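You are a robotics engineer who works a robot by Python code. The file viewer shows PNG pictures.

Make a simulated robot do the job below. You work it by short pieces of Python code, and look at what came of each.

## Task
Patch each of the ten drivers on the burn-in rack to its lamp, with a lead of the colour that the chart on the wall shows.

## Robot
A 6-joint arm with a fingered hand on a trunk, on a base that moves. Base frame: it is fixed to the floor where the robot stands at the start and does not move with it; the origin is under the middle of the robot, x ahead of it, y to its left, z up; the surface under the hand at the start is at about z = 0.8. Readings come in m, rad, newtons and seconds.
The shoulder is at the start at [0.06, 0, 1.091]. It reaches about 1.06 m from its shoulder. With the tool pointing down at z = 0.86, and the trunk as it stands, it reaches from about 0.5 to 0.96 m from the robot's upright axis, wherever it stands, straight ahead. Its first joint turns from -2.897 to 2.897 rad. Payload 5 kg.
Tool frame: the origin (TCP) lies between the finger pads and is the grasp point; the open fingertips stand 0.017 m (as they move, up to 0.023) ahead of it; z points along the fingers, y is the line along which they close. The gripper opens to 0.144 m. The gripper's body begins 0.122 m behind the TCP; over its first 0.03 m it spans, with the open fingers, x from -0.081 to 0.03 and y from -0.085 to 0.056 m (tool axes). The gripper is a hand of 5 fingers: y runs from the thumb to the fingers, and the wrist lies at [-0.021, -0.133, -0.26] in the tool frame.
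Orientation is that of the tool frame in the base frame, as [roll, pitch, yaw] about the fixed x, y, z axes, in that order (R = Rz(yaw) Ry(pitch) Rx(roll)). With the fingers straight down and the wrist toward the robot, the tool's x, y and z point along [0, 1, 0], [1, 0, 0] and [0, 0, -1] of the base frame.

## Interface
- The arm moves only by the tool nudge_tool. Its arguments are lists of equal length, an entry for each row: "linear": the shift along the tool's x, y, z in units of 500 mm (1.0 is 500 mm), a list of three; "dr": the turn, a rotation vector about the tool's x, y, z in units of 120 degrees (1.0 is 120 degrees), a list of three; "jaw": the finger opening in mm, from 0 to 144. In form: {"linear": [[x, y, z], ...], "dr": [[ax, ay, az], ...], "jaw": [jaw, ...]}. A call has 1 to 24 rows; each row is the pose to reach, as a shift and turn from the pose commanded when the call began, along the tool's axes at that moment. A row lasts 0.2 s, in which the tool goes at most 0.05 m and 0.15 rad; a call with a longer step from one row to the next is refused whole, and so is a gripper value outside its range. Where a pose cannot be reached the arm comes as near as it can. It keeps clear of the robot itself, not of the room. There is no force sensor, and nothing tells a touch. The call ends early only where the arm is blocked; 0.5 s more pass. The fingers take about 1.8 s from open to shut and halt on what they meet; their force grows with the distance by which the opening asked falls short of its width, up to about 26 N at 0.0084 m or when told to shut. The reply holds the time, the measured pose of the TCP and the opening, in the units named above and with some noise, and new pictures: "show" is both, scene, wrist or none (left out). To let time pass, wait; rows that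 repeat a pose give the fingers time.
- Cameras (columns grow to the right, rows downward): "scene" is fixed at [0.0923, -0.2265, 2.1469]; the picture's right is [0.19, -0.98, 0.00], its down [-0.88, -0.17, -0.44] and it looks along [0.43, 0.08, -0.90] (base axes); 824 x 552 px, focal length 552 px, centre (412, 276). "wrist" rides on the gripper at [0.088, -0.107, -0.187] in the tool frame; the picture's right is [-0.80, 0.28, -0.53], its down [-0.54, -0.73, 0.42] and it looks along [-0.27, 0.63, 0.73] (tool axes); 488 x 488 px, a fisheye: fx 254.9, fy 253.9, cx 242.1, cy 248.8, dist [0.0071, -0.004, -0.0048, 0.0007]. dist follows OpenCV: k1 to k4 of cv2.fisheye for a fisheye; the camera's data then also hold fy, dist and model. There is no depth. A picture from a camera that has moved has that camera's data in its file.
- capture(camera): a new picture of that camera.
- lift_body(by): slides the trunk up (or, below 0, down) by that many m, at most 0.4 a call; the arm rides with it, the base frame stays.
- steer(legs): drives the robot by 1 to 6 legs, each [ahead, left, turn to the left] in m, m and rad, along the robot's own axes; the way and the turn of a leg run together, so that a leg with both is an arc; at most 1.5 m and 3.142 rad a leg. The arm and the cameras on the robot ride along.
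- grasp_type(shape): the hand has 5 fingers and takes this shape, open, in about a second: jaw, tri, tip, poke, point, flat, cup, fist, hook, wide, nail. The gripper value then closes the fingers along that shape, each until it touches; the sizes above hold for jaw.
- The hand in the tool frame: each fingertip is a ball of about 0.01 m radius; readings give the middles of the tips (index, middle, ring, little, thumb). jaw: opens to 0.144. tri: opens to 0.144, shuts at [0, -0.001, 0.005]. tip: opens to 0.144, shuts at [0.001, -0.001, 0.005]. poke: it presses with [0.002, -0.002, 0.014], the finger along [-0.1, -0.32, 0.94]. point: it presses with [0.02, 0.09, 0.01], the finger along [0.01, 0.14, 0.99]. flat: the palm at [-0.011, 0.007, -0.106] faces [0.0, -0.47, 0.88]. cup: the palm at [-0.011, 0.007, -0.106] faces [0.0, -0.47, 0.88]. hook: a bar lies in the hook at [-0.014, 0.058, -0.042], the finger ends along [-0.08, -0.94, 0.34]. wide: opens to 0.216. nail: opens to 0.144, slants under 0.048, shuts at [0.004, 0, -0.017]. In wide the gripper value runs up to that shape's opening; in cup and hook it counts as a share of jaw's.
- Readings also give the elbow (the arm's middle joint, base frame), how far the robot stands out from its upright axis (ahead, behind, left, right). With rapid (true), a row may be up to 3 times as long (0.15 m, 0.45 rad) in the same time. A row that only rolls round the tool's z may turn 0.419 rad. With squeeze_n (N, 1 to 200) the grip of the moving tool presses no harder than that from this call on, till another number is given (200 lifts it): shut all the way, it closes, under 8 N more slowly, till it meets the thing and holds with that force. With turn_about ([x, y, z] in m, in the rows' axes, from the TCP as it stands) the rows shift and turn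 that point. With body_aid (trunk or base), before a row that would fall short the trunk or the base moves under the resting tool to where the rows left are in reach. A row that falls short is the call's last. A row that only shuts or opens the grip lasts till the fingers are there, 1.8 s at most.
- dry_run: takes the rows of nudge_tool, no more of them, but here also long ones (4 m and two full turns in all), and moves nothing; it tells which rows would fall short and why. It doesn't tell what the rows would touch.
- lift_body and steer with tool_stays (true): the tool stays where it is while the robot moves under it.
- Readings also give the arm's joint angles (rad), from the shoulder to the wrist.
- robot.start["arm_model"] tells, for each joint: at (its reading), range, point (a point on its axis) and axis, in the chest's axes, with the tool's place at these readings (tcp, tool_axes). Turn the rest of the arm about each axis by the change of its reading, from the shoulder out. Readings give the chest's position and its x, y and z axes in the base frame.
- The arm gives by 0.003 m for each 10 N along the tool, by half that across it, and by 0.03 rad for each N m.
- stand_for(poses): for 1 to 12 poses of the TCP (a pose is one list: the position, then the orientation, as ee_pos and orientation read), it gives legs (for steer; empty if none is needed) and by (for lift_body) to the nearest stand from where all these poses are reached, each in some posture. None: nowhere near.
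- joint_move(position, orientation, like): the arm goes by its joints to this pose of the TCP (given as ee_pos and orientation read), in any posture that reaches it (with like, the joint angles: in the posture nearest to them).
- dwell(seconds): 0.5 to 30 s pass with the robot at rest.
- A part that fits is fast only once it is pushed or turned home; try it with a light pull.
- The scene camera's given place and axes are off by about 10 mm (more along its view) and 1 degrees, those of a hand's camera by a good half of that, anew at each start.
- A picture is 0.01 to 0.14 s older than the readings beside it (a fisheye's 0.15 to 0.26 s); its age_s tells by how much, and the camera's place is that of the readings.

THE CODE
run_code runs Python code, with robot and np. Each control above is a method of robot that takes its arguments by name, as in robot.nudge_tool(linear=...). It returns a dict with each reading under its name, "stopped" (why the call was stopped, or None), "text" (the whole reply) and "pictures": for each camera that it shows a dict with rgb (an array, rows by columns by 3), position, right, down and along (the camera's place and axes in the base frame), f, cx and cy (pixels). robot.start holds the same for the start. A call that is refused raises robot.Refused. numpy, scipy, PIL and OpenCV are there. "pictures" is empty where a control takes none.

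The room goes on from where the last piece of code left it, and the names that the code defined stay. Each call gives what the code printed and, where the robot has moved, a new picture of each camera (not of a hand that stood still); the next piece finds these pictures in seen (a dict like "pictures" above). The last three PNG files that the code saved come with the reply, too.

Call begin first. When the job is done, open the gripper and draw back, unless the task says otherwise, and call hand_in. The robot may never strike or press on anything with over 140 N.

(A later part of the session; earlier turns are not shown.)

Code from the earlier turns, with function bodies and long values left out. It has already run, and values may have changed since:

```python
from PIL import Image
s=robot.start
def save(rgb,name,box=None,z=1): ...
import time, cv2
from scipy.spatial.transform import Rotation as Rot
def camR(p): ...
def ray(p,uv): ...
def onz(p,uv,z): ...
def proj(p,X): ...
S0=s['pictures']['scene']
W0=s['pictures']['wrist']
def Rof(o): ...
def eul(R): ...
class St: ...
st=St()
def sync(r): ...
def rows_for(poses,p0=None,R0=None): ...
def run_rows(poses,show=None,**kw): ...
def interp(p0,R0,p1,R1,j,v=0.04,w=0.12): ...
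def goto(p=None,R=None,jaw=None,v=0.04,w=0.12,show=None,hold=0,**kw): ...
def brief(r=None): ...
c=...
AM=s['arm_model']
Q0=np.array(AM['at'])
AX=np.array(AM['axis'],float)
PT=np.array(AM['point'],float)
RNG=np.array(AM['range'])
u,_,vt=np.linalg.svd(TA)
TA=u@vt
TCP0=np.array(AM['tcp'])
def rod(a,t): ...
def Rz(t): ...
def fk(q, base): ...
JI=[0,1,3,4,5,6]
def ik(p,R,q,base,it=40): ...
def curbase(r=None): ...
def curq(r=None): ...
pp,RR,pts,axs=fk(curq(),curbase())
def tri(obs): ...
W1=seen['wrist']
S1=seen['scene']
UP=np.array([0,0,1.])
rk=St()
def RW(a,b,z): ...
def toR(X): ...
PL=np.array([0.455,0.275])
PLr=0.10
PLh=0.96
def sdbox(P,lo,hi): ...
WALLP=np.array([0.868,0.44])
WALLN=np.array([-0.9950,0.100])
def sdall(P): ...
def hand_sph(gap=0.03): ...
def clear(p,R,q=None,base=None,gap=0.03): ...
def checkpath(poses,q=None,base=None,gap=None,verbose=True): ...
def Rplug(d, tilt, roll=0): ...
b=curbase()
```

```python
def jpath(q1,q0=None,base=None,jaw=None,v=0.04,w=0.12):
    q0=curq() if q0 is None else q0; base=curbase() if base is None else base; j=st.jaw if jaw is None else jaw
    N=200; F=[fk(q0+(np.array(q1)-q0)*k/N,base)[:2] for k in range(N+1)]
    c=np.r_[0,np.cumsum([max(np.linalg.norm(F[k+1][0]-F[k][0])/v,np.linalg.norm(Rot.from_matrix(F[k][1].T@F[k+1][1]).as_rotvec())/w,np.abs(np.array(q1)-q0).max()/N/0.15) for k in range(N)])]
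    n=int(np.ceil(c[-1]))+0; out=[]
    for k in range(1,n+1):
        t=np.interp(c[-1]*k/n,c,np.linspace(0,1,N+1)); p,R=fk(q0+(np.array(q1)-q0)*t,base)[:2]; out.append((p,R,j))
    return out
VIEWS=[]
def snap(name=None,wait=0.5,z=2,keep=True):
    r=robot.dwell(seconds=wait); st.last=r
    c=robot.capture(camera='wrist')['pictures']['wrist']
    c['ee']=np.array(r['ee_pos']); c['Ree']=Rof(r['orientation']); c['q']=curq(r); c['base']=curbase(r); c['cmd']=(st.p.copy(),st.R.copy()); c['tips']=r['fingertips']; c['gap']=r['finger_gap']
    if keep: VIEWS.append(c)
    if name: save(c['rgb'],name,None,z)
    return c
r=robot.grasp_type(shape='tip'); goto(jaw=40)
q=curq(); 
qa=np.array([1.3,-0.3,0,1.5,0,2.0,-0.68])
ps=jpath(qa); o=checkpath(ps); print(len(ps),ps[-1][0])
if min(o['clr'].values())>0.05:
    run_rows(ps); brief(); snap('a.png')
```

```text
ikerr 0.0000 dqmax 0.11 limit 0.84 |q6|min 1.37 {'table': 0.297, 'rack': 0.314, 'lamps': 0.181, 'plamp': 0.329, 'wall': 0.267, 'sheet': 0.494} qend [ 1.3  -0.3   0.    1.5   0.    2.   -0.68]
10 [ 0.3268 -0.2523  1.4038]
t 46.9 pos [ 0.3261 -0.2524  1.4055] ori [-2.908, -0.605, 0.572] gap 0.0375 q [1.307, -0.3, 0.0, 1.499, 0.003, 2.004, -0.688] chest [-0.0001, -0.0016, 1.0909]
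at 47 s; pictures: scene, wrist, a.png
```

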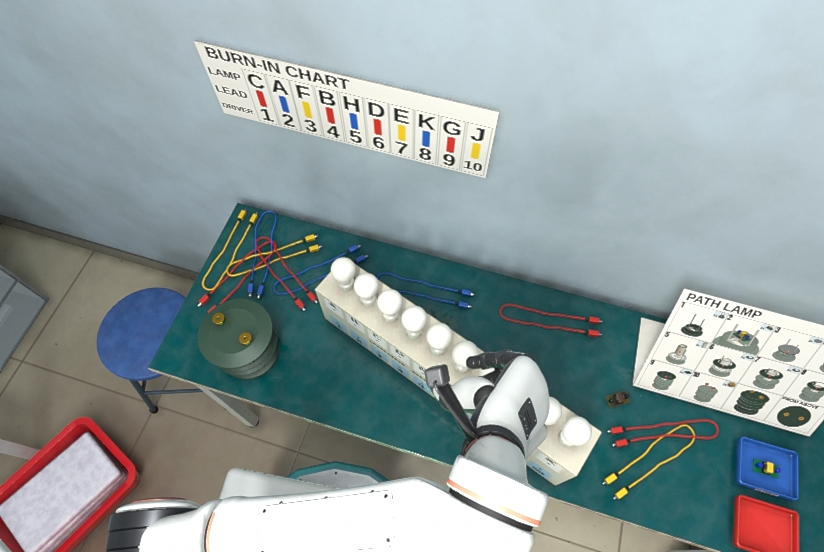

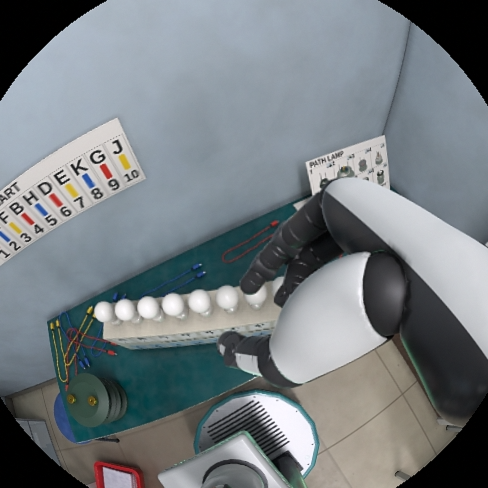

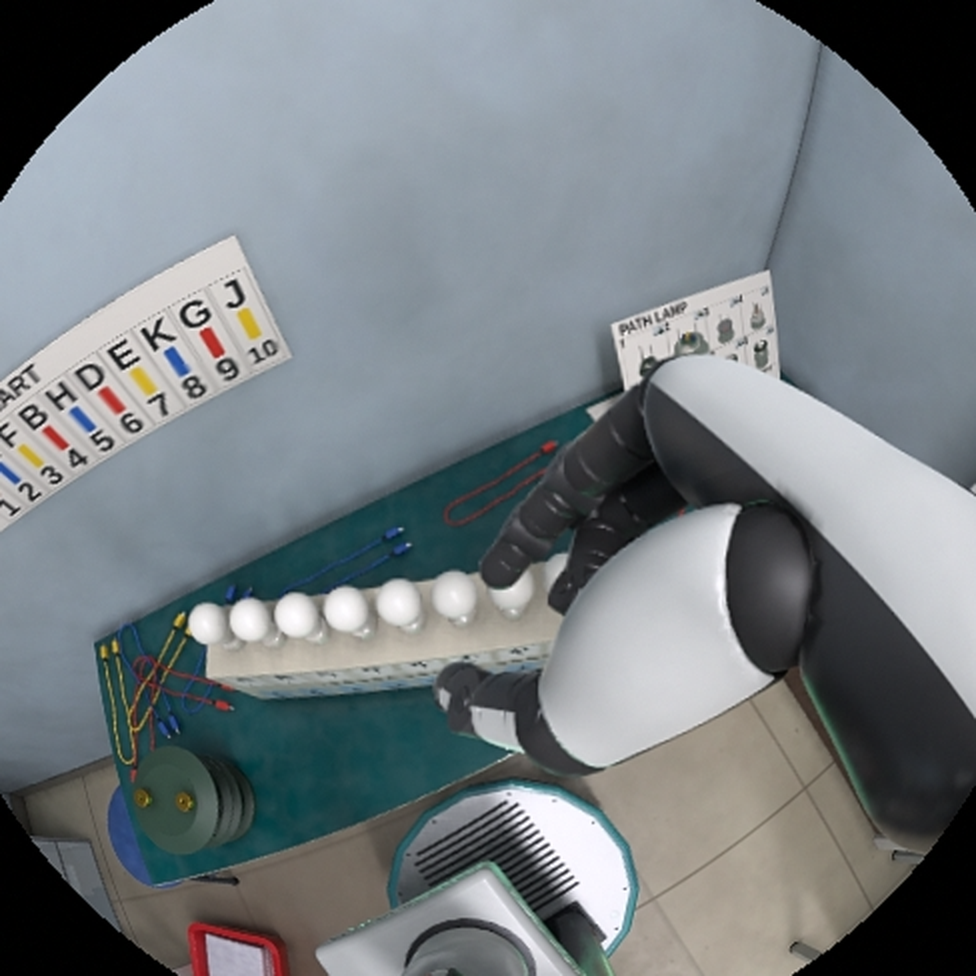

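```python
CP=np.array([0.088,-0.107,-0.187]); CR=np.array([[-0.80,0.28,-0.53],[-0.54,-0.73,0.42],[-0.27,0.63,0.73]]).T
# nominal mount from the data of the pictures
c=VIEWS[-1]; CR=c['Ree'].T@camR(c); u,_,vt=np.linalg.svd(CR); CR=u@vt; CP=c['Ree'].T@(c['position']-c['ee']); print(CP,CR.T)
qa=np.array([1.5,-0.3,0,1.5,1.9,1.7,-0.68])
p,R=fk(qa,curbase())[:2]; print(p,(R@CR)[:,2],p+R@CP)
ps=jpath(qa); o=checkpath(ps)
if min(o['clr'].values())>0.05:
    print(robot.dry_run(**rows_for(ps[:24]))['text'])
    run_rows(ps); brief(); snap('a.png')
```

```text
[ 0.086  -0.1048 -0.1872] [[-0.7968  0.2829 -0.534 ]
 [-0.5416 -0.7262  0.4234]
 [-0.268   0.6266  0.7318]]
[ 0.2579 -0.1994  1.8355] [0.8104 0.0178 0.5856] [ 0.0521 -0.2332  1.7359]
ikerr 0.0000 dqmax 0.13 limit 0.87 |q6|min 1.70 {'table': 0.296, 'rack': 0.357, 'lamps': 0.317, 'plamp': 0.33, 'wall': 0.383, 'sheet': 0.525} qend [ 1.5  -0.3   0.    1.5   1.9   1.7  -0.68]
every row is in reach
fingertips at the last pose, as now bent (base frame): [[0.27, -0.214, 1.86], [0.225, -0.247, 1.799], [0.234, -0.259, 1.778], [0.24, -0.27, 1.763], [0.253, -0.176, 1.815]]
t 50.9 pos [ 0.258  -0.1989  1.8345] ori [1.088, -0.609, 2.71] gap 0.0375 q [1.504, -0.291, 0.0, 1.489, 1.894, 1.709, -0.681] chest [-0.0002, -0.0016, 1.0909]
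at 51 s; pictures: scene, wrist, a.png
```

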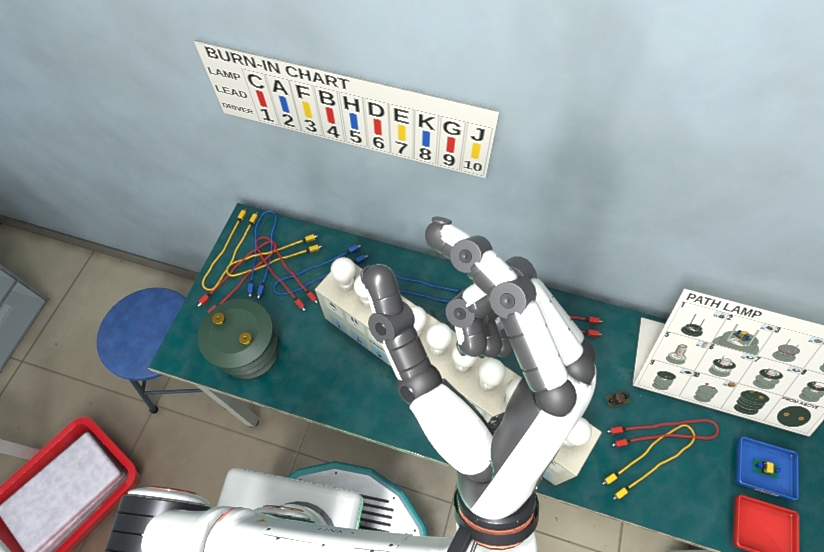

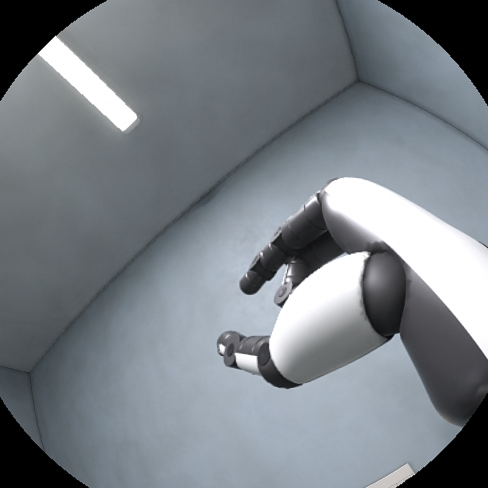

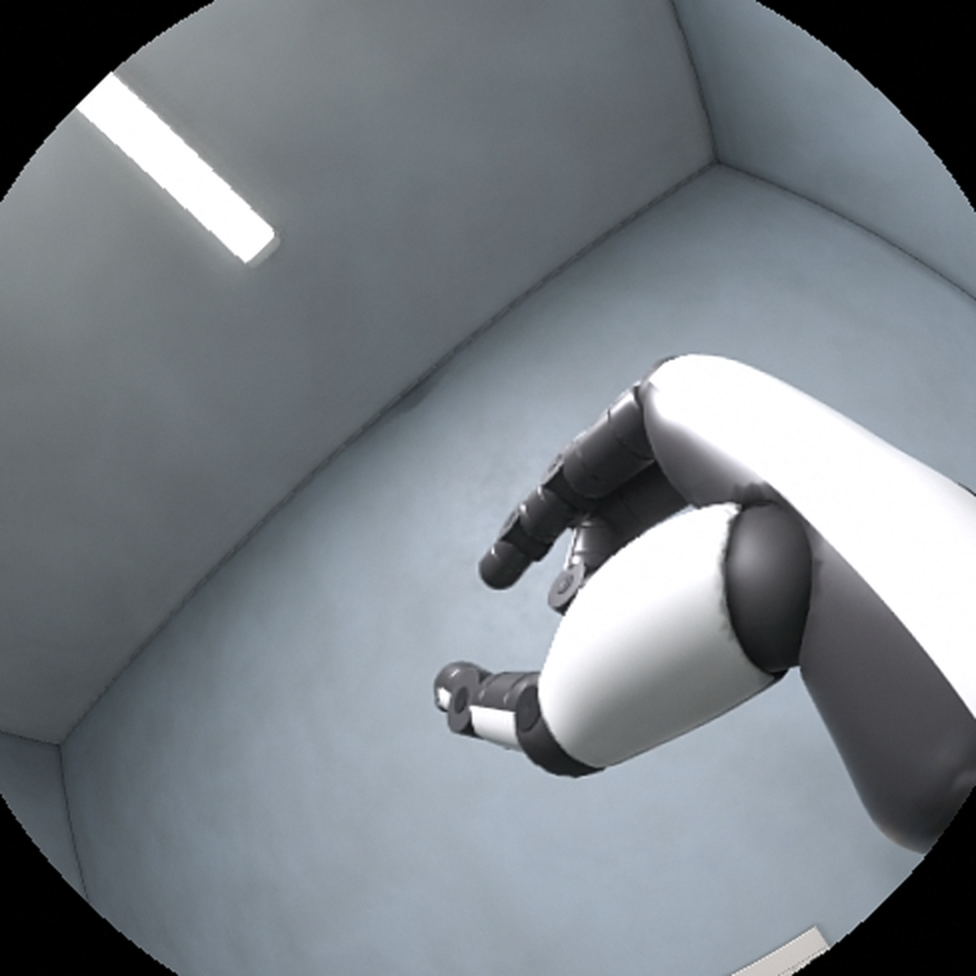

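```python
save(seen['scene']['rgb'],'a.png',(330,190,630,552),3)
SC=seen['scene']
best=[]
for dist in (0.45,0.55):
  for uv in ((412,276),(500,300),(350,330)):
    d=ray(SC,uv)[0]; P=SC['position']+d*dist
    for sg in (1,-1):
        y=sg*d
        for ang in np.arange(0,6.28,0.3):
            x=rod(d,ang)@np.cross(d,UP); x/=np.linalg.norm(x); R=np.array([x,y,np.cross(x,y)]).T
            p=P+R@np.array([0.02,0,0.06])
            q,e=ik(p,R,curq(),curbase(),60)
            if e<1e-4: best.append((np.abs(q-curq()).max(),sg,dist,uv,q,p,R))
best.sort(key=lambda t:t[0])
for b_ in best[:8]: print(b_[:6])
```

```text
(np.float64(1.0458262076108173), -1, 0.45, (350, 330), array([ 1.3453, -0.8465,  0.    ,  2.0524,  2.1437,  1.2396, -1.7268]), array([ 0.2903, -0.1267,  1.7503]))
(np.float64(1.0994280038166033), -1, 0.45, (350, 330), array([ 1.346 , -0.6953,  0.    ,  2.0055,  2.0755,  1.6422, -1.7804]), array([ 0.281 , -0.1103,  1.7502]))
(np.float64(1.1692460673535607), -1, 0.45, (350, 330), array([ 1.1236, -0.9663,  0.    ,  2.0527,  2.2811,  0.6916, -1.8502]), array([ 0.2948, -0.145 ,  1.7483]))
(np.float64(1.1796966719392383), -1, 0.45, (350, 330), array([ 1.2795, -0.5377,  0.    ,  1.9175,  1.9798,  1.9908, -1.8607]), array([ 0.2675, -0.0972,  1.7481]))
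(np.float64(1.2239009414776238), -1, 0.45, (350, 330), array([ 2.7249, -1.2589,  0.    ,  1.7984,  1.377 ,  1.1329, -0.5152]), array([ 0.2768, -0.1946,  1.7329]))
(np.float64(1.2673951120155547), -1, 0.45, (350, 330), array([ 2.7684, -1.2603,  0.    ,  1.6557,  1.0267,  1.1305, -0.3547]), array([ 0.2623, -0.2045,  1.726 ]))
(np.float64(1.273933004524936), -1, 0.45, (350, 330), array([ 1.1859, -0.3868,  0.    ,  1.7972,  1.8527,  2.314 , -1.9549]), array([ 0.2512, -0.0886,  1.7441]))
(np.float64(1.3088468652901009), -1, 0.45, (412, 276), array([ 0.1922,  0.3836,  0.    ,  0.463 ,  2.5769,  2.8187, -0.6211]), array([ 0.2463, -0.2328,  1.7194]))
at 51 s; pictures: a.png
```

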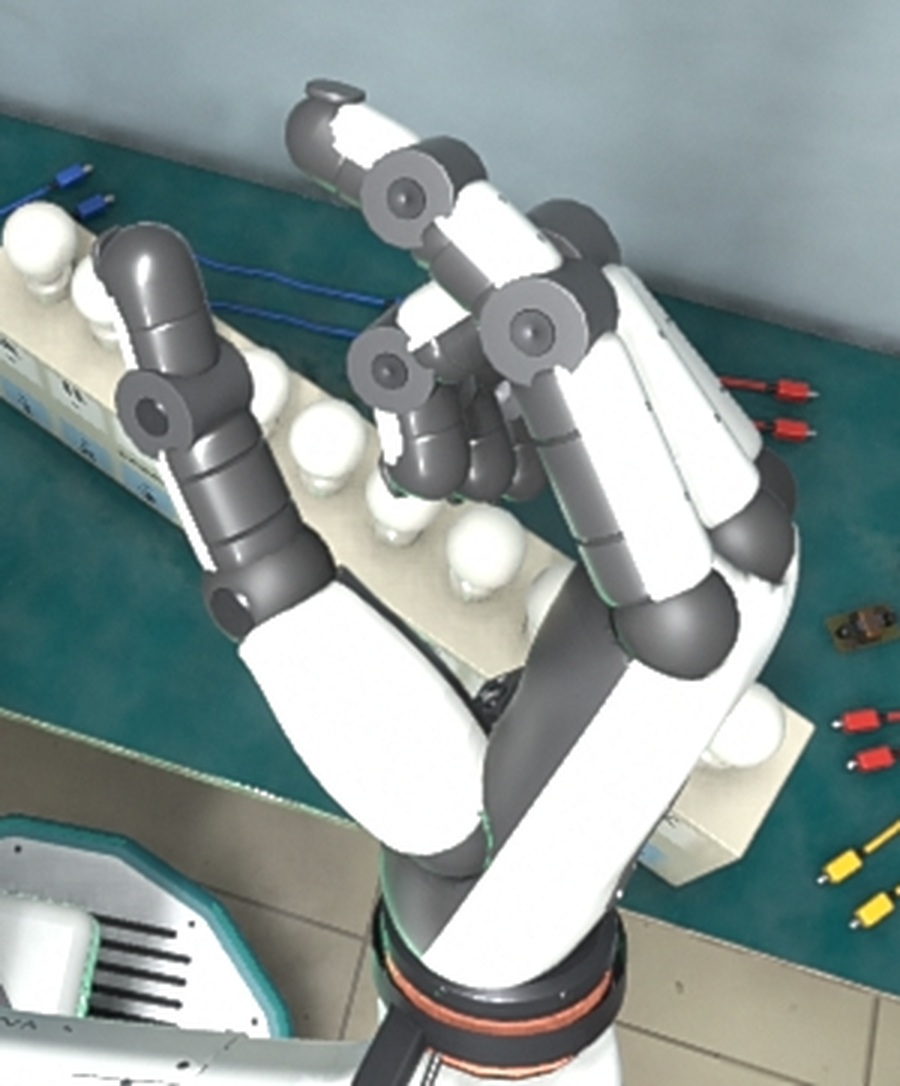

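```python
from PIL import ImageDraw
HV=[(seen['scene'],np.array(st.last['ee_pos']),Rof(st.last['orientation']),st.last['fingertips'])]
qa=best[1][4]; ps=jpath(qa); o=checkpath(ps)
run_rows(ps); r=robot.dwell(seconds=0.6); st.last=r; brief()
c=robot.capture(camera='scene')['pictures']['scene']; p=np.array(r['ee_pos']); R=Rof(r['orientation']); HV.append((c,p,R,r['fingertips']))
z=3; im=Image.fromarray(c['rgb']).resize((824*z,552*z),Image.LANCZOS); D=ImageDraw.Draw(im)
def px(X): return tuple((proj(c,p+R@np.array(X))+0.5)*z)
for t in r['fingertips']:
    x,y=px(t); D.ellipse((x-4,y-4,x+4,y+4),fill='red')
for tl,col in ((20,'lime'),(30,'yellow'),(40,'orange'),(50,'magenta')):
    a=np.radians(tl); dd=np.array([np.cos(a),0,np.sin(a)]); dn=np.array([-np.sin(a),0,np.cos(a)]); o_=np.array([0,0.03,0.005])+dn*0.01
    D.line([px(o_+dd*0.03),px(o_-dd*0.2)],fill=col,width=2)
x,y=px([-0.02,0,-0.08]); im.crop((int(x-550),int(y-550),int(x+550),int(y+550))).save('a.png')
```

```text
ikerr 0.0000 dqmax 0.14 limit 0.56 |q6|min 1.64 {'table': 0.296, 'rack': 0.357, 'lamps': 0.371, 'plamp': 0.33, 'wall': 0.517, 'sheet': 0.714} qend [ 1.35 -0.7   0.    2.01  2.08  1.64 -1.78]
t 54.2 pos [ 0.2811 -0.1095  1.7505] ori [1.203, -0.057, 1.931] gap 0.0375 q [1.353, -0.689, 0.0, 2.0, 2.075, 1.646, -1.777] chest [-0.0003, 0.0019, 1.0909]
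at 54 s; pictures: scene, wrist, a.png
```

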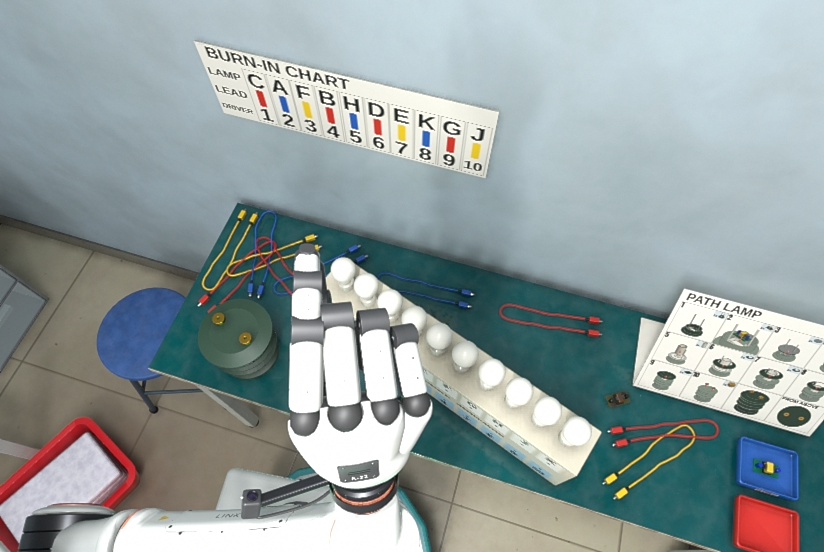

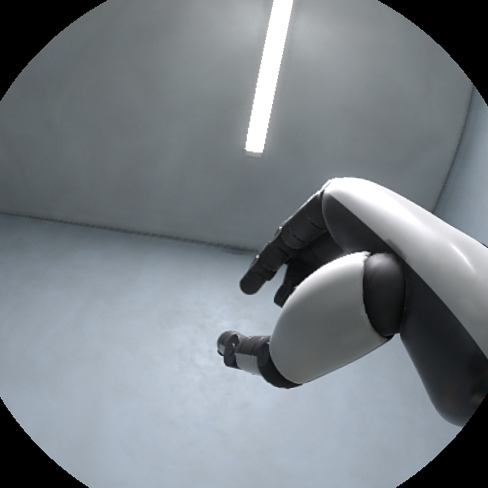

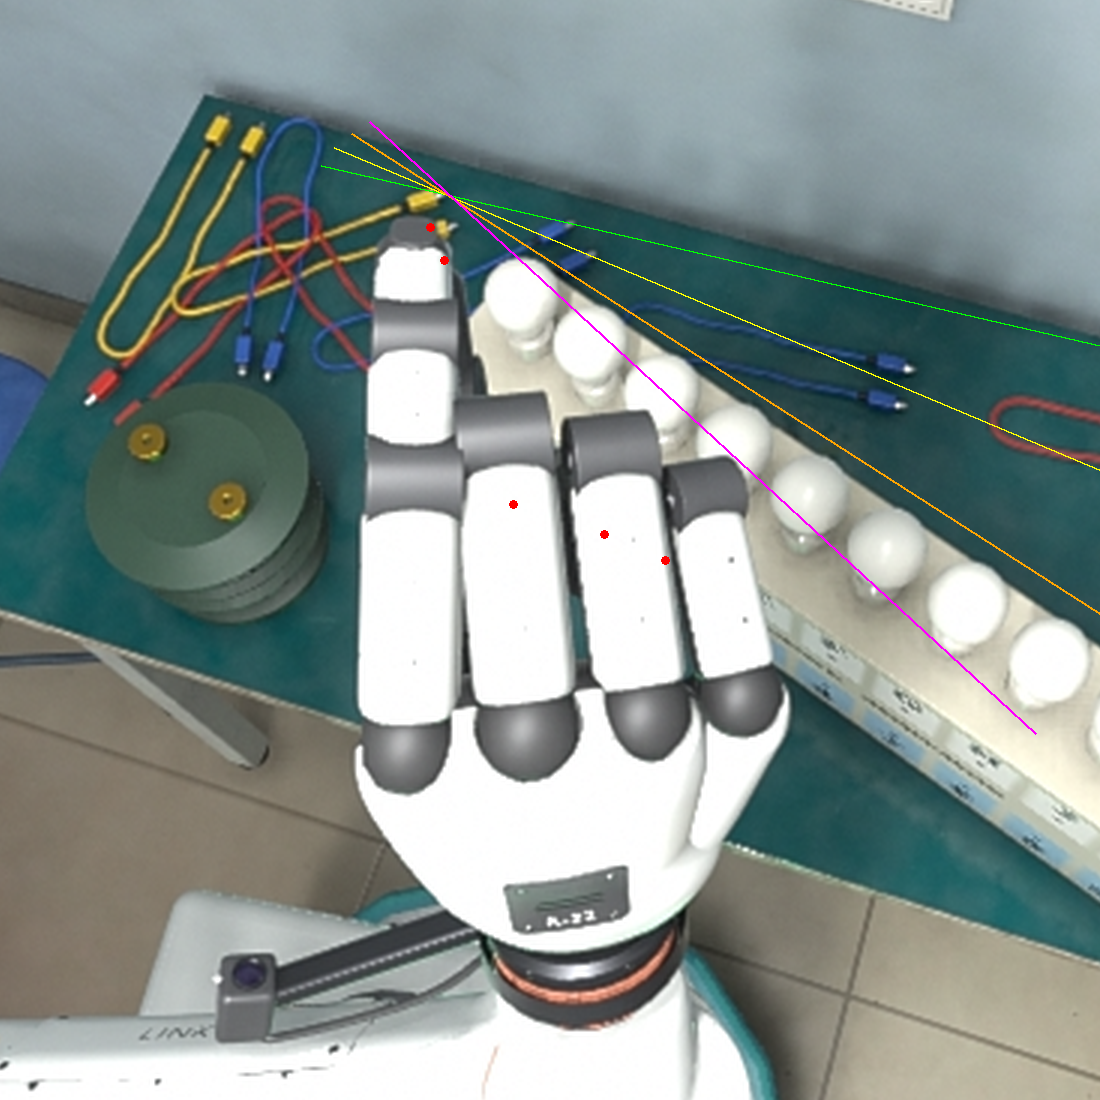

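```python
cand=[]
for q5 in np.arange(-2.5,2.5,0.2):
    for q6 in np.arange(0.8,2.2,0.2):
        qa=np.array([1.5,-0.2,0,1.5,q5,q6,-0.68]); p,R=fk(qa,curbase())[:2]
        cand.append(((R@CR)[:,2]@np.array([-0.65,0.1,-0.75]),qa,p))
cand.sort(key=lambda t:-t[0]); print(cand[0])
qa=cand[0][1]; ps=jpath(qa); o=checkpath(ps)
if min(o['clr'].values())>0.05:
    run_rows(ps); brief(); snap('a.png')
    qa[6]+=2.4; ps=jpath(qa); o=checkpath(ps)
    if min(o['clr'].values())>0.05: run_rows(ps); brief(); snap('b.png')
```

```text
(np.float64(0.9346466440960769), array([ 1.5 , -0.2 ,  0.  ,  1.5 , -1.1 ,  2.  , -0.68]), array([-0.0176, -0.3631,  1.3184]))
ikerr 0.0000 dqmax 0.12 limit 0.58 |q6|min 1.66 {'table': 0.297, 'rack': 0.351, 'lamps': 0.245, 'plamp': 0.328, 'wall': 0.401, 'sheet': 0.487} qend [ 1.5  -0.2   0.    1.5  -1.1   2.   -0.68]
t 60.9 pos [-0.0187 -0.3631  1.3193] ori [-2.72, 0.424, -0.032] gap 0.0375 q [1.504, -0.202, 0.0, 1.499, -1.1, 2.002, -0.689] chest [-0.0004, -0.0005, 1.0917]
ikerr 0.0000 dqmax 0.11 limit 0.86 |q6|min 2.00 {'table': 0.297, 'rack': 0.358, 'lamps': 0.35, 'plamp': 0.33, 'wall': 0.598, 'sheet': 0.574} qend [ 1.5  -0.2   0.    1.5  -1.1   2.    1.72]
t 67.3 pos [-0.0151 -0.4638  1.3411] ori [-2.635, -0.458, -2.357] gap 0.0375 q [1.503, -0.197, 0.0, 1.496, -1.1, 2.0, 1.723] chest [-0.0004, -0.0005, 1.0917]
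at 68 s; pictures: scene, wrist, a.png, b.png
```

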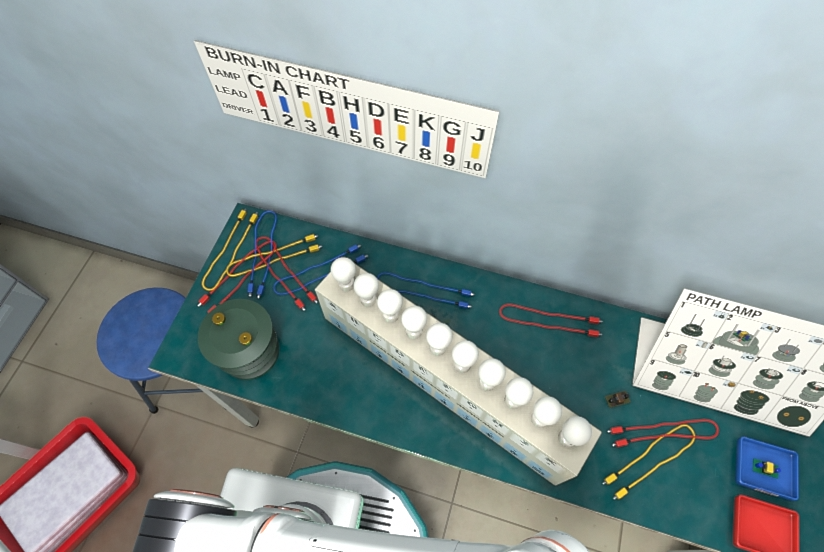

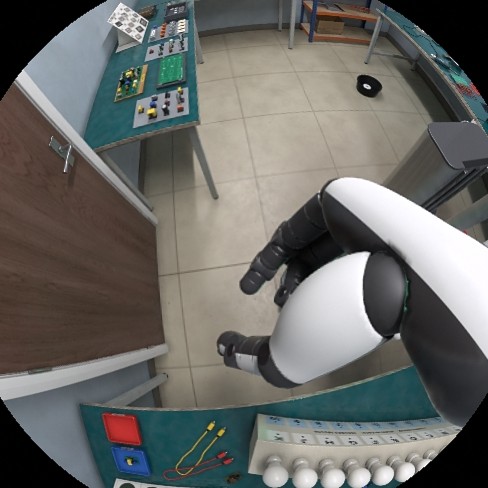

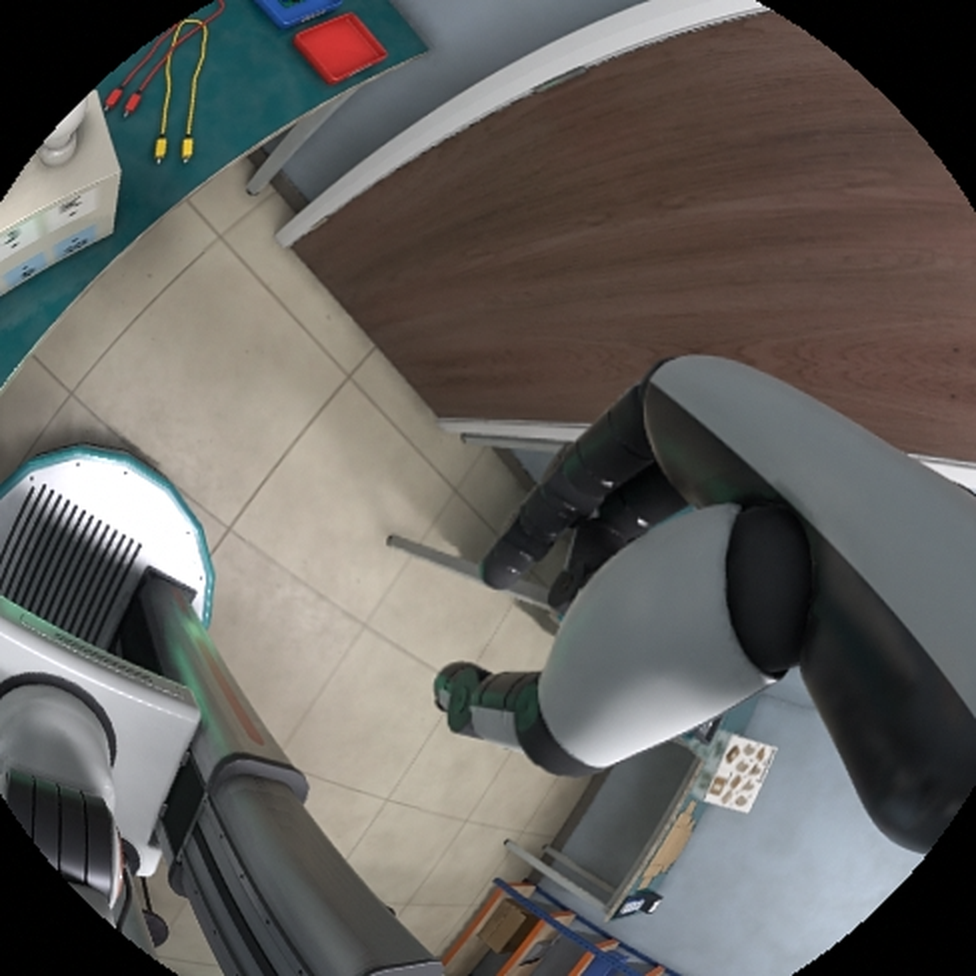

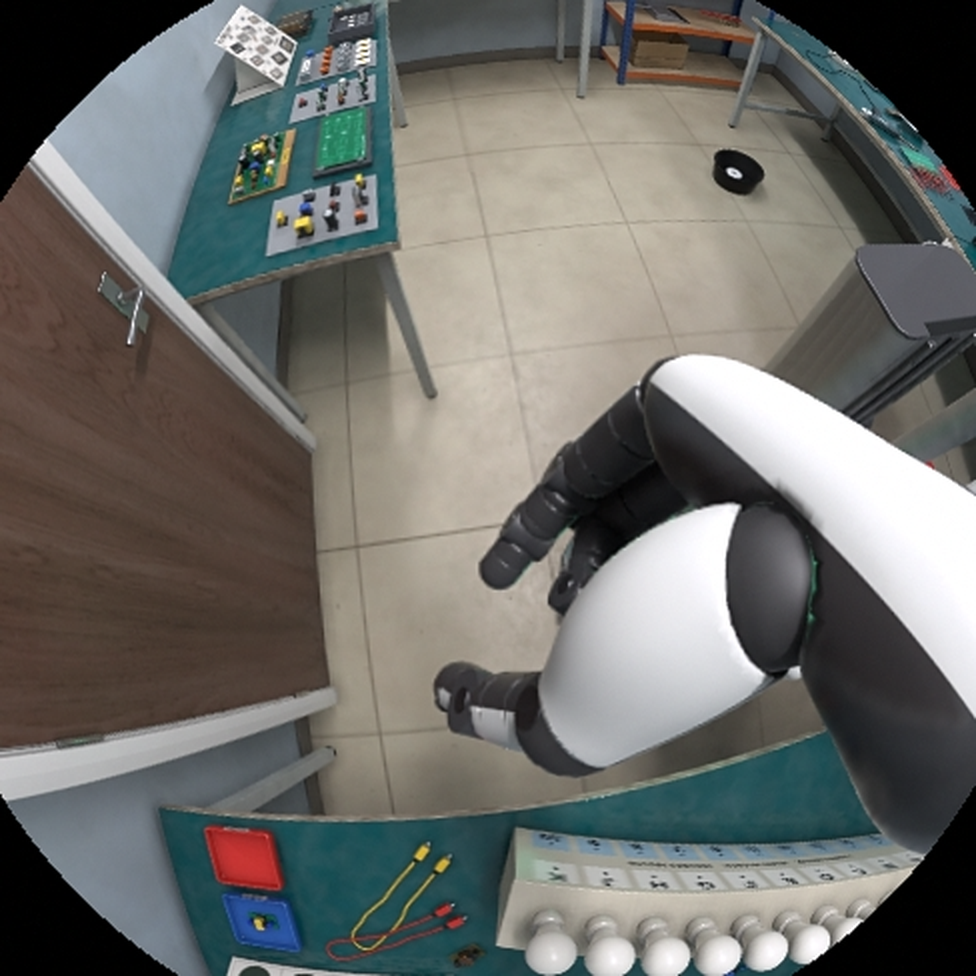

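```python
c=VIEWS[-1]; SC=seen['scene']
print('bench leg',onz(c,(216,197),0),'door',onz(c,(157,222),0),onz(c,(167,347),0),'tableleg R',onz(c,(166,376),0),'bowl',onz(c,(368,87),0))
print('red tray',onz(SC,(139,473),0.1),onz(SC,(85,418),0.1),onz(SC,(60,550),0.1),'tableleg L',onz(SC,(253,422),0),'stool',onz(SC,(153,410),0),onz(SC,(145,335),0.5))
def flip(q):
    q=np.array(q).copy(); q[4]+=np.pi*(1 if q[4]<0 else -1); q[5]*=-1; q[6]+=np.pi*(1 if q[6]<0 else -1); return q
TILT=40
res=[]
for bx in (-0.35,-0.25,-0.15):
  for by in (-0.4,-0.25,-0.1,0.05):
    for bz in (1.09,1.18):
      base=np.array([bx,by,0,bz]); out=[]
      for a in (-0.65,-0.36,-0.04):
        for z in (0.81,0.95):
            p=RW(a,-0.03 if z>0.9 else -0.08,z); R=Rplug(rk.n,TILT)
            q,e=ik(p,R,[0,0.4,0,1.8,1.7,-1.3,-0.4],base,60); out.append(np.r_[q,e])
      out=np.array(out); print(base,'e %.3f'%out[:,7].max(),'q4',out[:,3].min().round(2),out[:,3].max().round(2),'q5',out[:,4].min().round(2),out[:,4].max().round(2),'q6',out[:,5].min().round(2),out[:,5].max().round(2),'q7',out[:,6].min().round(2),out[:,6].max().round(2))
```

```text
bench leg [-0.8384 -0.5214  0.    ] door [-0.7766 -0.9681  0.    ] [ 0.0725 -1.0631  0.    ] tableleg R [ 0.26   -1.1207  0.    ] bowl [-1.7309  1.2066  0.    ]
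red tray [0.128  0.7581 0.1   ] [0.2692 1.0296 0.1   ] [-0.1503  0.9173  0.1   ] tableleg L [0.388  0.4526 0.    ] stool [0.3571 0.8466 0.    ] [0.512  0.7141 0.5   ]
[-0.35 -0.4   0.    1.09] e 0.287 q4 0.03 2.15 q5 2.24 2.86 q6 -2.56 -1.17 q7 0.45 0.86
[-0.35 -0.4   0.    1.18] e 0.270 q4 0.03 2.06 q5 2.12 2.86 q6 -2.41 -1.11 q7 0.55 0.96
[-0.35 -0.25  0.    1.09] e 0.147 q4 0.03 2.22 q5 1.84 2.86 q6 -2.29 -1.01 q7 0.28 0.77
[-0.35 -0.25  0.    1.18] e 0.130 q4 0.52 2.13 q5 1.7 2.82 q6 -2.06 -0.99 q7 0.47 0.99
[-0.35 -0.1   0.    1.09] e 0.063 q4 0.03 2.13 q5 1.49 2.86 q6 -2.1 -0.8 q7 0.1 0.68
[-0.35 -0.1   0.    1.18] e 0.046 q4 0.47 2.04 q5 1.36 2.82 q6 -1.92 -0.8 q7 0.35 0.91
[-0.35  0.05  0.    1.09] e 0.000 q4 0.74 1.89 q5 1.28 2.74 q6 -1.72 -0.6 q7 -0.16 0.5
[-0.35  0.05  0.    1.18] e 0.000 q4 0.74 1.8 q5 1.14 2.68 q6 -1.62 -0.6 q7 0.17 0.72
[-0.25 -0.4   0.    1.09] e 0.331 q4 0.03 2.42 q5 2.22 2.86 q6 -2.79 -1.14 q7 0.56 0.99
[-0.25 -0.4   0.    1.18] e 0.277 q4 0.03 2.35 q5 2.07 2.86 q6 -2.64 -1.08 q7 0.71 1.19
[-0.25 -0.25  0.    1.09] e 0.167 q4 0.03 2.51 q5 1.69 2.86 q6 -2.51 -1.0 q7 0.37 0.99
[-0.25 -0.25  0.    1.18] e 0.126 q4 0.03 2.41 q5 1.55 2.86 q6 -2.37 -0.98 q7 0.59 1.28
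[-0.25 -0.1   0.    1.09] e 0.007 q4 0.97 2.4 q5 1.23 2.86 q6 -1.88 -0.72 q7 0.23 0.92
[-0.25 -0.1   0.    1.18] e 0.000 q4 0.97 2.3 q5 1.13 2.82 q6 -1.76 -0.78 q7 0.5 1.17
[-0.25  0.05  0.    1.09] e 0.000 q4 1.35 2.13 q5 0.94 2.64 q6 -1.55 -0.49 q7 0.04 0.77
[-0.25  0.05  0.    1.18] e 0.000 q4 1.35 2.04 q5 0.85 2.57 q6 -1.45 -0.57 q7 0.41 0.98
[-0.15 -0.4   0.    1.09] e 0.365 q4 0.12 2.57 q5 2.28 2.86 q6 -2.84 -1.11 q7 0.65 1.41
[-0.15 -0.4   0.    1.18] e 0.276 q4 0.11 2.57 q5 2.06 2.86 q6 -2.65 -1.01 q7 0.84 1.42
[-0.15 -0.25  0.    1.09] e 0.176 q4 0.83 2.57 q5 1.59 2.86 q6 -2.23 -0.98 q7 0.37 1.16
[-0.15 -0.25  0.    1.18] e 0.099 q4 0.77 2.57 q5 1.41 2.86 q6 -2.07 -0.98 q7 0.76 1.6
[-0.15 -0.1   0.    1.09] e 0.054 q4 1.43 2.57 q5 0.95 2.86 q6 -1.77 -0.63 q7 0.31 1.12
[-0.15 -0.1   0.    1.18] e 0.000 q4 1.41 2.54 q5 0.91 2.79 q6 -1.65 -0.79 q7 0.65 1.38
[-0.15  0.05  0.    1.09] e 0.000 q4 1.74 2.41 q5 0.61 2.61 q6 -1.49 -0.4 q7 0.28 0.99
[-0.15  0.05  0.    1.18] e 0.000 q4 1.74 2.31 q5 0.59 2.51 q6 -1.38 -0.57 q7 0.58 1.17
at 68 s; pictures: none, as the robot has not moved
```

```python
def steer_to(x,y,h=0.0):
    b=curbase(); d=Rz(b[2]).T@np.array([x-b[0],y-b[1],0])
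    r=robot.steer(legs=[[float(d[0]),float(d[1]),float(h-b[2])]]); sync(r)
    if r['stopped']: print('steer stopped',r['text'])
    return r
r=steer_to(-0.22,0.0); print(r['text'])
def campose(C,T,roll):
    # tool pose for camera at C looking at T; roll about the view
    a=np.array(T)-C; a/=np.linalg.norm(a); rr=np.cross(a,UP); rr/=np.linalg.norm(rr); d=np.cross(a,rr)
    Rc=rod(a,roll)@np.array([rr,d,a]).T; R=Rc@CR.T
    return np.array(C)-R@CP,R
def plan_view(C,T,rolls=np.arange(-3.1,3.1,0.2),minclr=0.035,q0=None,pref=None):
    q0=curq() if q0 is None else q0; base=curbase(); out=[]
    for roll in rolls:
        p,R=campose(np.array(C,float),T,roll)
        if min(clear(p,R).values())<minclr: continue
        q,e=ik(p,R,q0,base,60)
        if e>1e-4 or np.minimum(q-RNG[:,0],RNG[:,1]-q)[JI].min()<0.1 or abs(q[5])<0.25 or q[5]*q0[5]<0: continue
        if min(clear(p,R,q,base).values())<minclr: continue
        out.append((np.abs(q-q0).max() if pref is None else abs(roll-pref),roll,q))
    out.sort(key=lambda t:t[0]); return out
def jgo(q,minclr=0.02,**kw):
    ps=jpath(q,**kw); o=checkpath(ps,verbose=False)
    if min(o['clr'].values())<minclr or o['e']>2e-3: print(o); raise RuntimeError('path not clear')
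    return run_rows(ps)
C=RW(-0.36,-0.36,1.10); T=RW(-0.36,0,0.9)
o=plan_view(C,T); print([(round(a,2),round(b,2)) for a,b,q in o]); print(o[0])
```

```text
t: 69.8
ee_pos: [-0.2321, -0.4646, 1.3403]
orientation: [-2.635, -0.459, -2.354]
finger_gap: 0.0375
shape: tip
fingertips: [[-0.0004, 0.0302, 0.0057], [-0.0118, -0.0048, -0.0665], [-0.0352, -0.0095, -0.0783], [-0.0512, -0.0127, -0.0877], [-0.0003, -0.0308, 0.0052]]
joint angles: [1.501, -0.199, 0.0, 1.496, -1.101, 2.002, 1.721]
elbow: [-0.1614, 0.0318, 1.4455]
trunk travel left (down, up): [-0.5, 0.09]
robot x, y, heading: [-0.2144, 0.0026, -0.004]
stands out: [0.319, 0.319, 0.319, 0.501]
chest position: [-0.2184, 0.0006, 1.0912]
chest axes: [[1.0, 0.0, 0.0006], [0.0, 1.0, 0.0004], [-0.0006, -0.0004, 1.0]]
[]
Traceback (most recent call last):
  File "code12", line 28, in <module>
    o=plan_view(C,T); print([(round(a,2),round(b,2)) for a,b,q in o]); print(o[0])
                                                                             ~^^^
IndexError: list index out of range
at 70 s; pictures: scene, wrist
```

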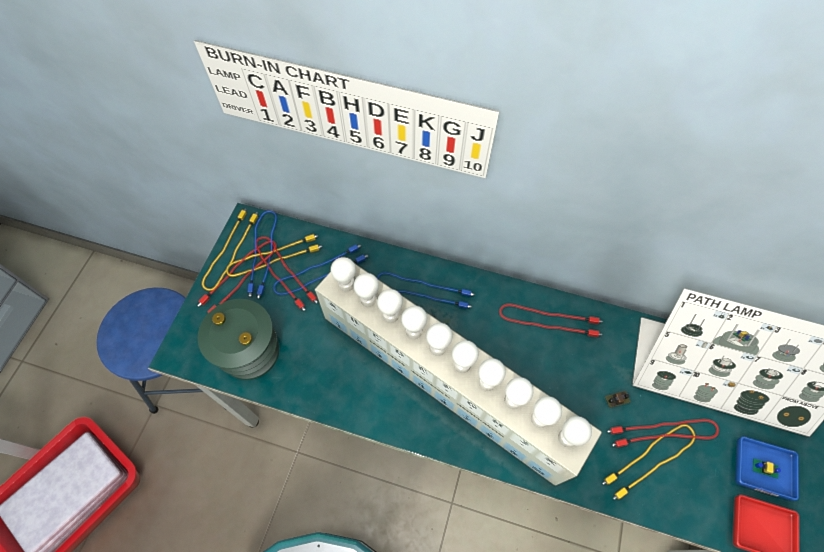

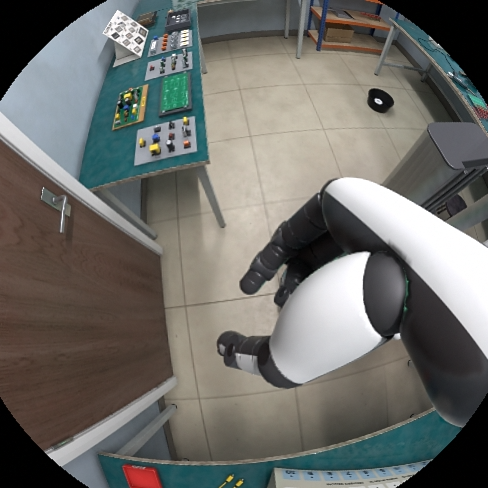

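```python
WK={k:VIEWS[-1][k] for k in ('f','fy','cx','cy','dist','model')}
def camray(uv):
    return ray(dict(WK,right=[1,0,0],down=[0,1,0],along=[0,0,1]),uv)[0]
def campose(C,T,roll,uv=(242,249)):
    a=np.array(T)-C; a/=np.linalg.norm(a); rr=np.cross(a,UP+[1e-3,0,0]); rr/=np.linalg.norm(rr); d=np.cross(a,rr)
    v=camray(uv); ax=np.cross(v,[0,0,1]); sn=np.linalg.norm(ax); Ro=np.eye(3) if sn<1e-6 else rod(ax/sn,np.arctan2(sn,v[2]))
    Rc=rod(a,roll)@np.array([rr,d,a]).T@Ro; R=Rc@CR.T
    return np.array(C)-R@CP,R
SEEDS=[np.array([0,0.2,0,1.8,-1.0,1.2,q7]) for q7 in (-2,0,2)]
def okq(q,e,m=0.1): return e<1e-4 and np.minimum(q-RNG[:,0],RNG[:,1]-q)[JI].min()>m and abs(q[5])>0.25
def plan_view(C,T,uvs=((170,200),(130,250),(200,140),(150,330)),rolls=np.arange(-3.1,3.1,0.3),minclr=0.035,q0=None,pref=None):
    q0=curq() if q0 is None else q0; base=curbase(); out=[]
    for uv in uvs:
      for roll in rolls:
        p,R=campose(np.array(C,float),T,roll,uv)
        if min(clear(p,R).values())<minclr: continue
        for sd in [q0]+[x if q0[5]>0 else flip(x) for x in SEEDS]:
            q,e=ik(p,R,sd,base,25)
            if okq(q,e) and q[5]*q0[5]>0: break
        else: continue
        if min(clear(p,R,q,base).values())<minclr: continue
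        out.append((np.linalg.norm(q-q0) if pref is None else abs((roll-pref+np.pi)%(2*np.pi)-np.pi),roll,uv,q))
    out.sort(key=lambda t:t[0]); return out
t0=time.time()
C=RW(-0.36,-0.2,1.05); T=RW(-0.36,0,0.9)
o=plan_view(C,T); print(time.time()-t0)
for x in o[::3]: print(round(x[0],2),round(x[1],2),x[2],np.round(x[3],2))
```

```text
0.8412694931030273
3.61 2.6 (130, 250) [-0.01  0.26  0.    2.31 -2.28  0.3  -0.65]
4.17 2.6 (150, 330) [-0.02  0.34  0.    2.22 -1.25  0.44 -1.71]
at 70 s; pictures: none, as the robot has not moved
```

```python
def solve(p,R,sign=1,base=None,q0=None):
    base=curbase() if base is None else base; q0=curq() if q0 is None else q0; out=[]
    for sd in [q0]+[x if sign>0 else flip(x) for x in SEEDS]:
        q,e=ik(p,R,sd,base,40)
        if okq(q,e,0.05) and q[5]*sign>0: return q
    return None
for a in (-0.62,-0.45,-0.3,-0.12):
    for tilt in (40,55,70):
        p=RW(a,-0.08,0.90); R=Rplug(rk.n,tilt); q=solve(p,R); q2=solve(p,R,-1)
        print(a,tilt,None if q is None else np.round(q,2),None if q2 is None else np.round(q2,2),min(clear(p,R).items(),key=lambda t:t[1]))
```

```text
-0.62 40 [-0.48  0.69  0.    1.64 -1.38  1.5   2.81] [-0.48  0.69  0.    1.64  2.63 -1.5   0.55] ('plamp', 0.012)
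-0.62 55 None [-0.54  0.74  0.    1.72  2.44 -1.54  0.92] ('plamp', -0.012)
-0.62 70 [-0.58  0.85  0.    1.74 -1.83  1.68 -2.86] [-0.58  0.85  0.    1.74  2.33 -1.68  1.3 ] ('plamp', -0.019)
-0.45 40 None [-0.25  0.44  0.    2.08  2.32 -1.22  0.54] ('rack', 0.08)
-0.45 55 [-0.31  0.51  0.    2.17 -1.78  1.31 -2.86] [-0.31  0.51  0.    2.17  2.1  -1.31  1.02] ('table', 0.078)
-0.45 70 [-0.36  0.65  0.    2.18 -2.02  1.52 -2.55] [-0.36  0.65  0.    2.18  2.   -1.52  1.48] ('table', 0.056)
-0.3 40 None [ 0.06  0.29  0.    2.32  1.96 -1.    0.52] ('rack', 0.08)
-0.3 55 [ 0.01  0.38  0.    2.42 -2.1   1.16 -2.66] [ 0.01  0.38  0.    2.42  1.68 -1.16  1.11] ('table', 0.083)
-0.3 70 [-0.02  0.56  0.    2.44 -2.39  1.47 -2.34] [-0.02  0.56  0.    2.44  1.6  -1.47  1.64] ('table', 0.06)
-0.12 40 None [ 0.55  0.24  0.    2.39  1.39 -0.72  0.53] ('rack', 0.08)
-0.12 55 [ 0.56  0.34  0.    2.5  -2.66  1.   -2.47] [ 0.56  0.34  0.    2.5   1.01 -1.    1.21] ('rack', 0.084)
-0.12 70 None None ('rack', 0.088)
at 70 s; pictures: none, as the robot has not moved
```

```python
def jmove(q):
    p,R=fk(q,curbase())[:2]
    r=robot.joint_move(position=[float(x) for x in p],orientation=[float(x) for x in eul(R)],like=[float(x) for x in q])
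    st.last=r; st.p=p.copy(); st.R=R.copy()
    if r['stopped'] or np.linalg.norm(np.array(r['ee_pos'])-p)>0.005: print(r['text']); sync(r); raise RuntimeError('jmove')
    return r
qh=solve(np.array([0.25,-0.3,1.35]),Rplug(rk.n,55),-1); print(qh)
try:
    r=jmove(qh); brief()
except robot.Refused as e: print('refused',e)
```

```text
[ 0.3108 -0.4936  0.      2.0132  2.5094 -1.1617 -0.5011]
t 78.5 pos [ 0.2512 -0.3     1.3498] ori [3.141, -0.96, -0.441] gap 0.0375 q [0.311, -0.494, 0.0, 2.012, 2.512, -1.169, -0.497] chest [-0.2166, 0.0003, 1.091]
at 79 s; pictures: scene, wrist
```

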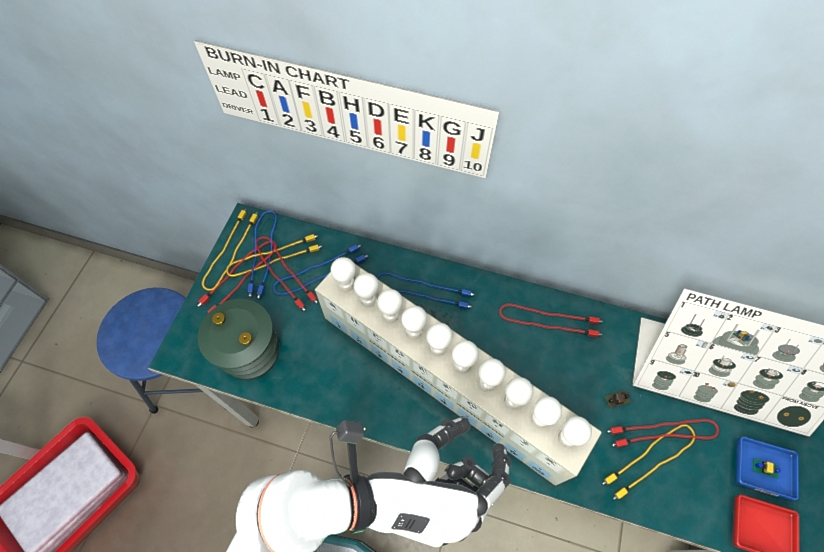

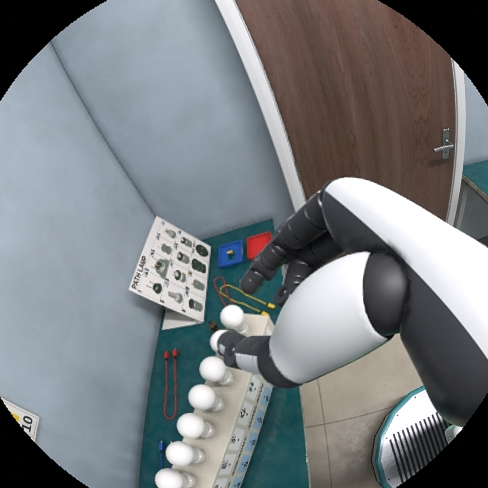

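```python
def cgo(p,R=None,minclr=0.015,jaw=None,v=0.04,w=0.12,gap=None,ignore=(),**kw):
    R=st.R if R is None else R; j=st.jaw if jaw is None else jaw
    ps=interp(st.p,st.R,np.array(p,float),R,j,v,w); o=checkpath(ps,verbose=False,gap=gap)
    if min(v_ for k,v_ in o['clr'].items() if k not in ignore)<minclr or o['e']>1e-3 or o['q6']<0.15: print(o); raise RuntimeError('path not clear')
    return run_rows(ps,**kw)
cgo(RW(-0.3,-0.10,1.05),Rplug(rk.n,55)); snap('a.png')
cgo(RW(-0.3,-0.07,0.90),Rplug(rk.n,55)); snap('b.png',z=2.5); brief()
```

```text
t 83.6 pos [ 0.3404 -0.2265  0.9007] ori [3.139, -0.959, -0.438] gap 0.0375 q [0.028, 0.389, 0.0, 2.395, 1.676, -1.152, 1.089] chest [-0.2161, 0.0005, 1.09]
at 84 s; pictures: scene, wrist, a.png, b.png
```

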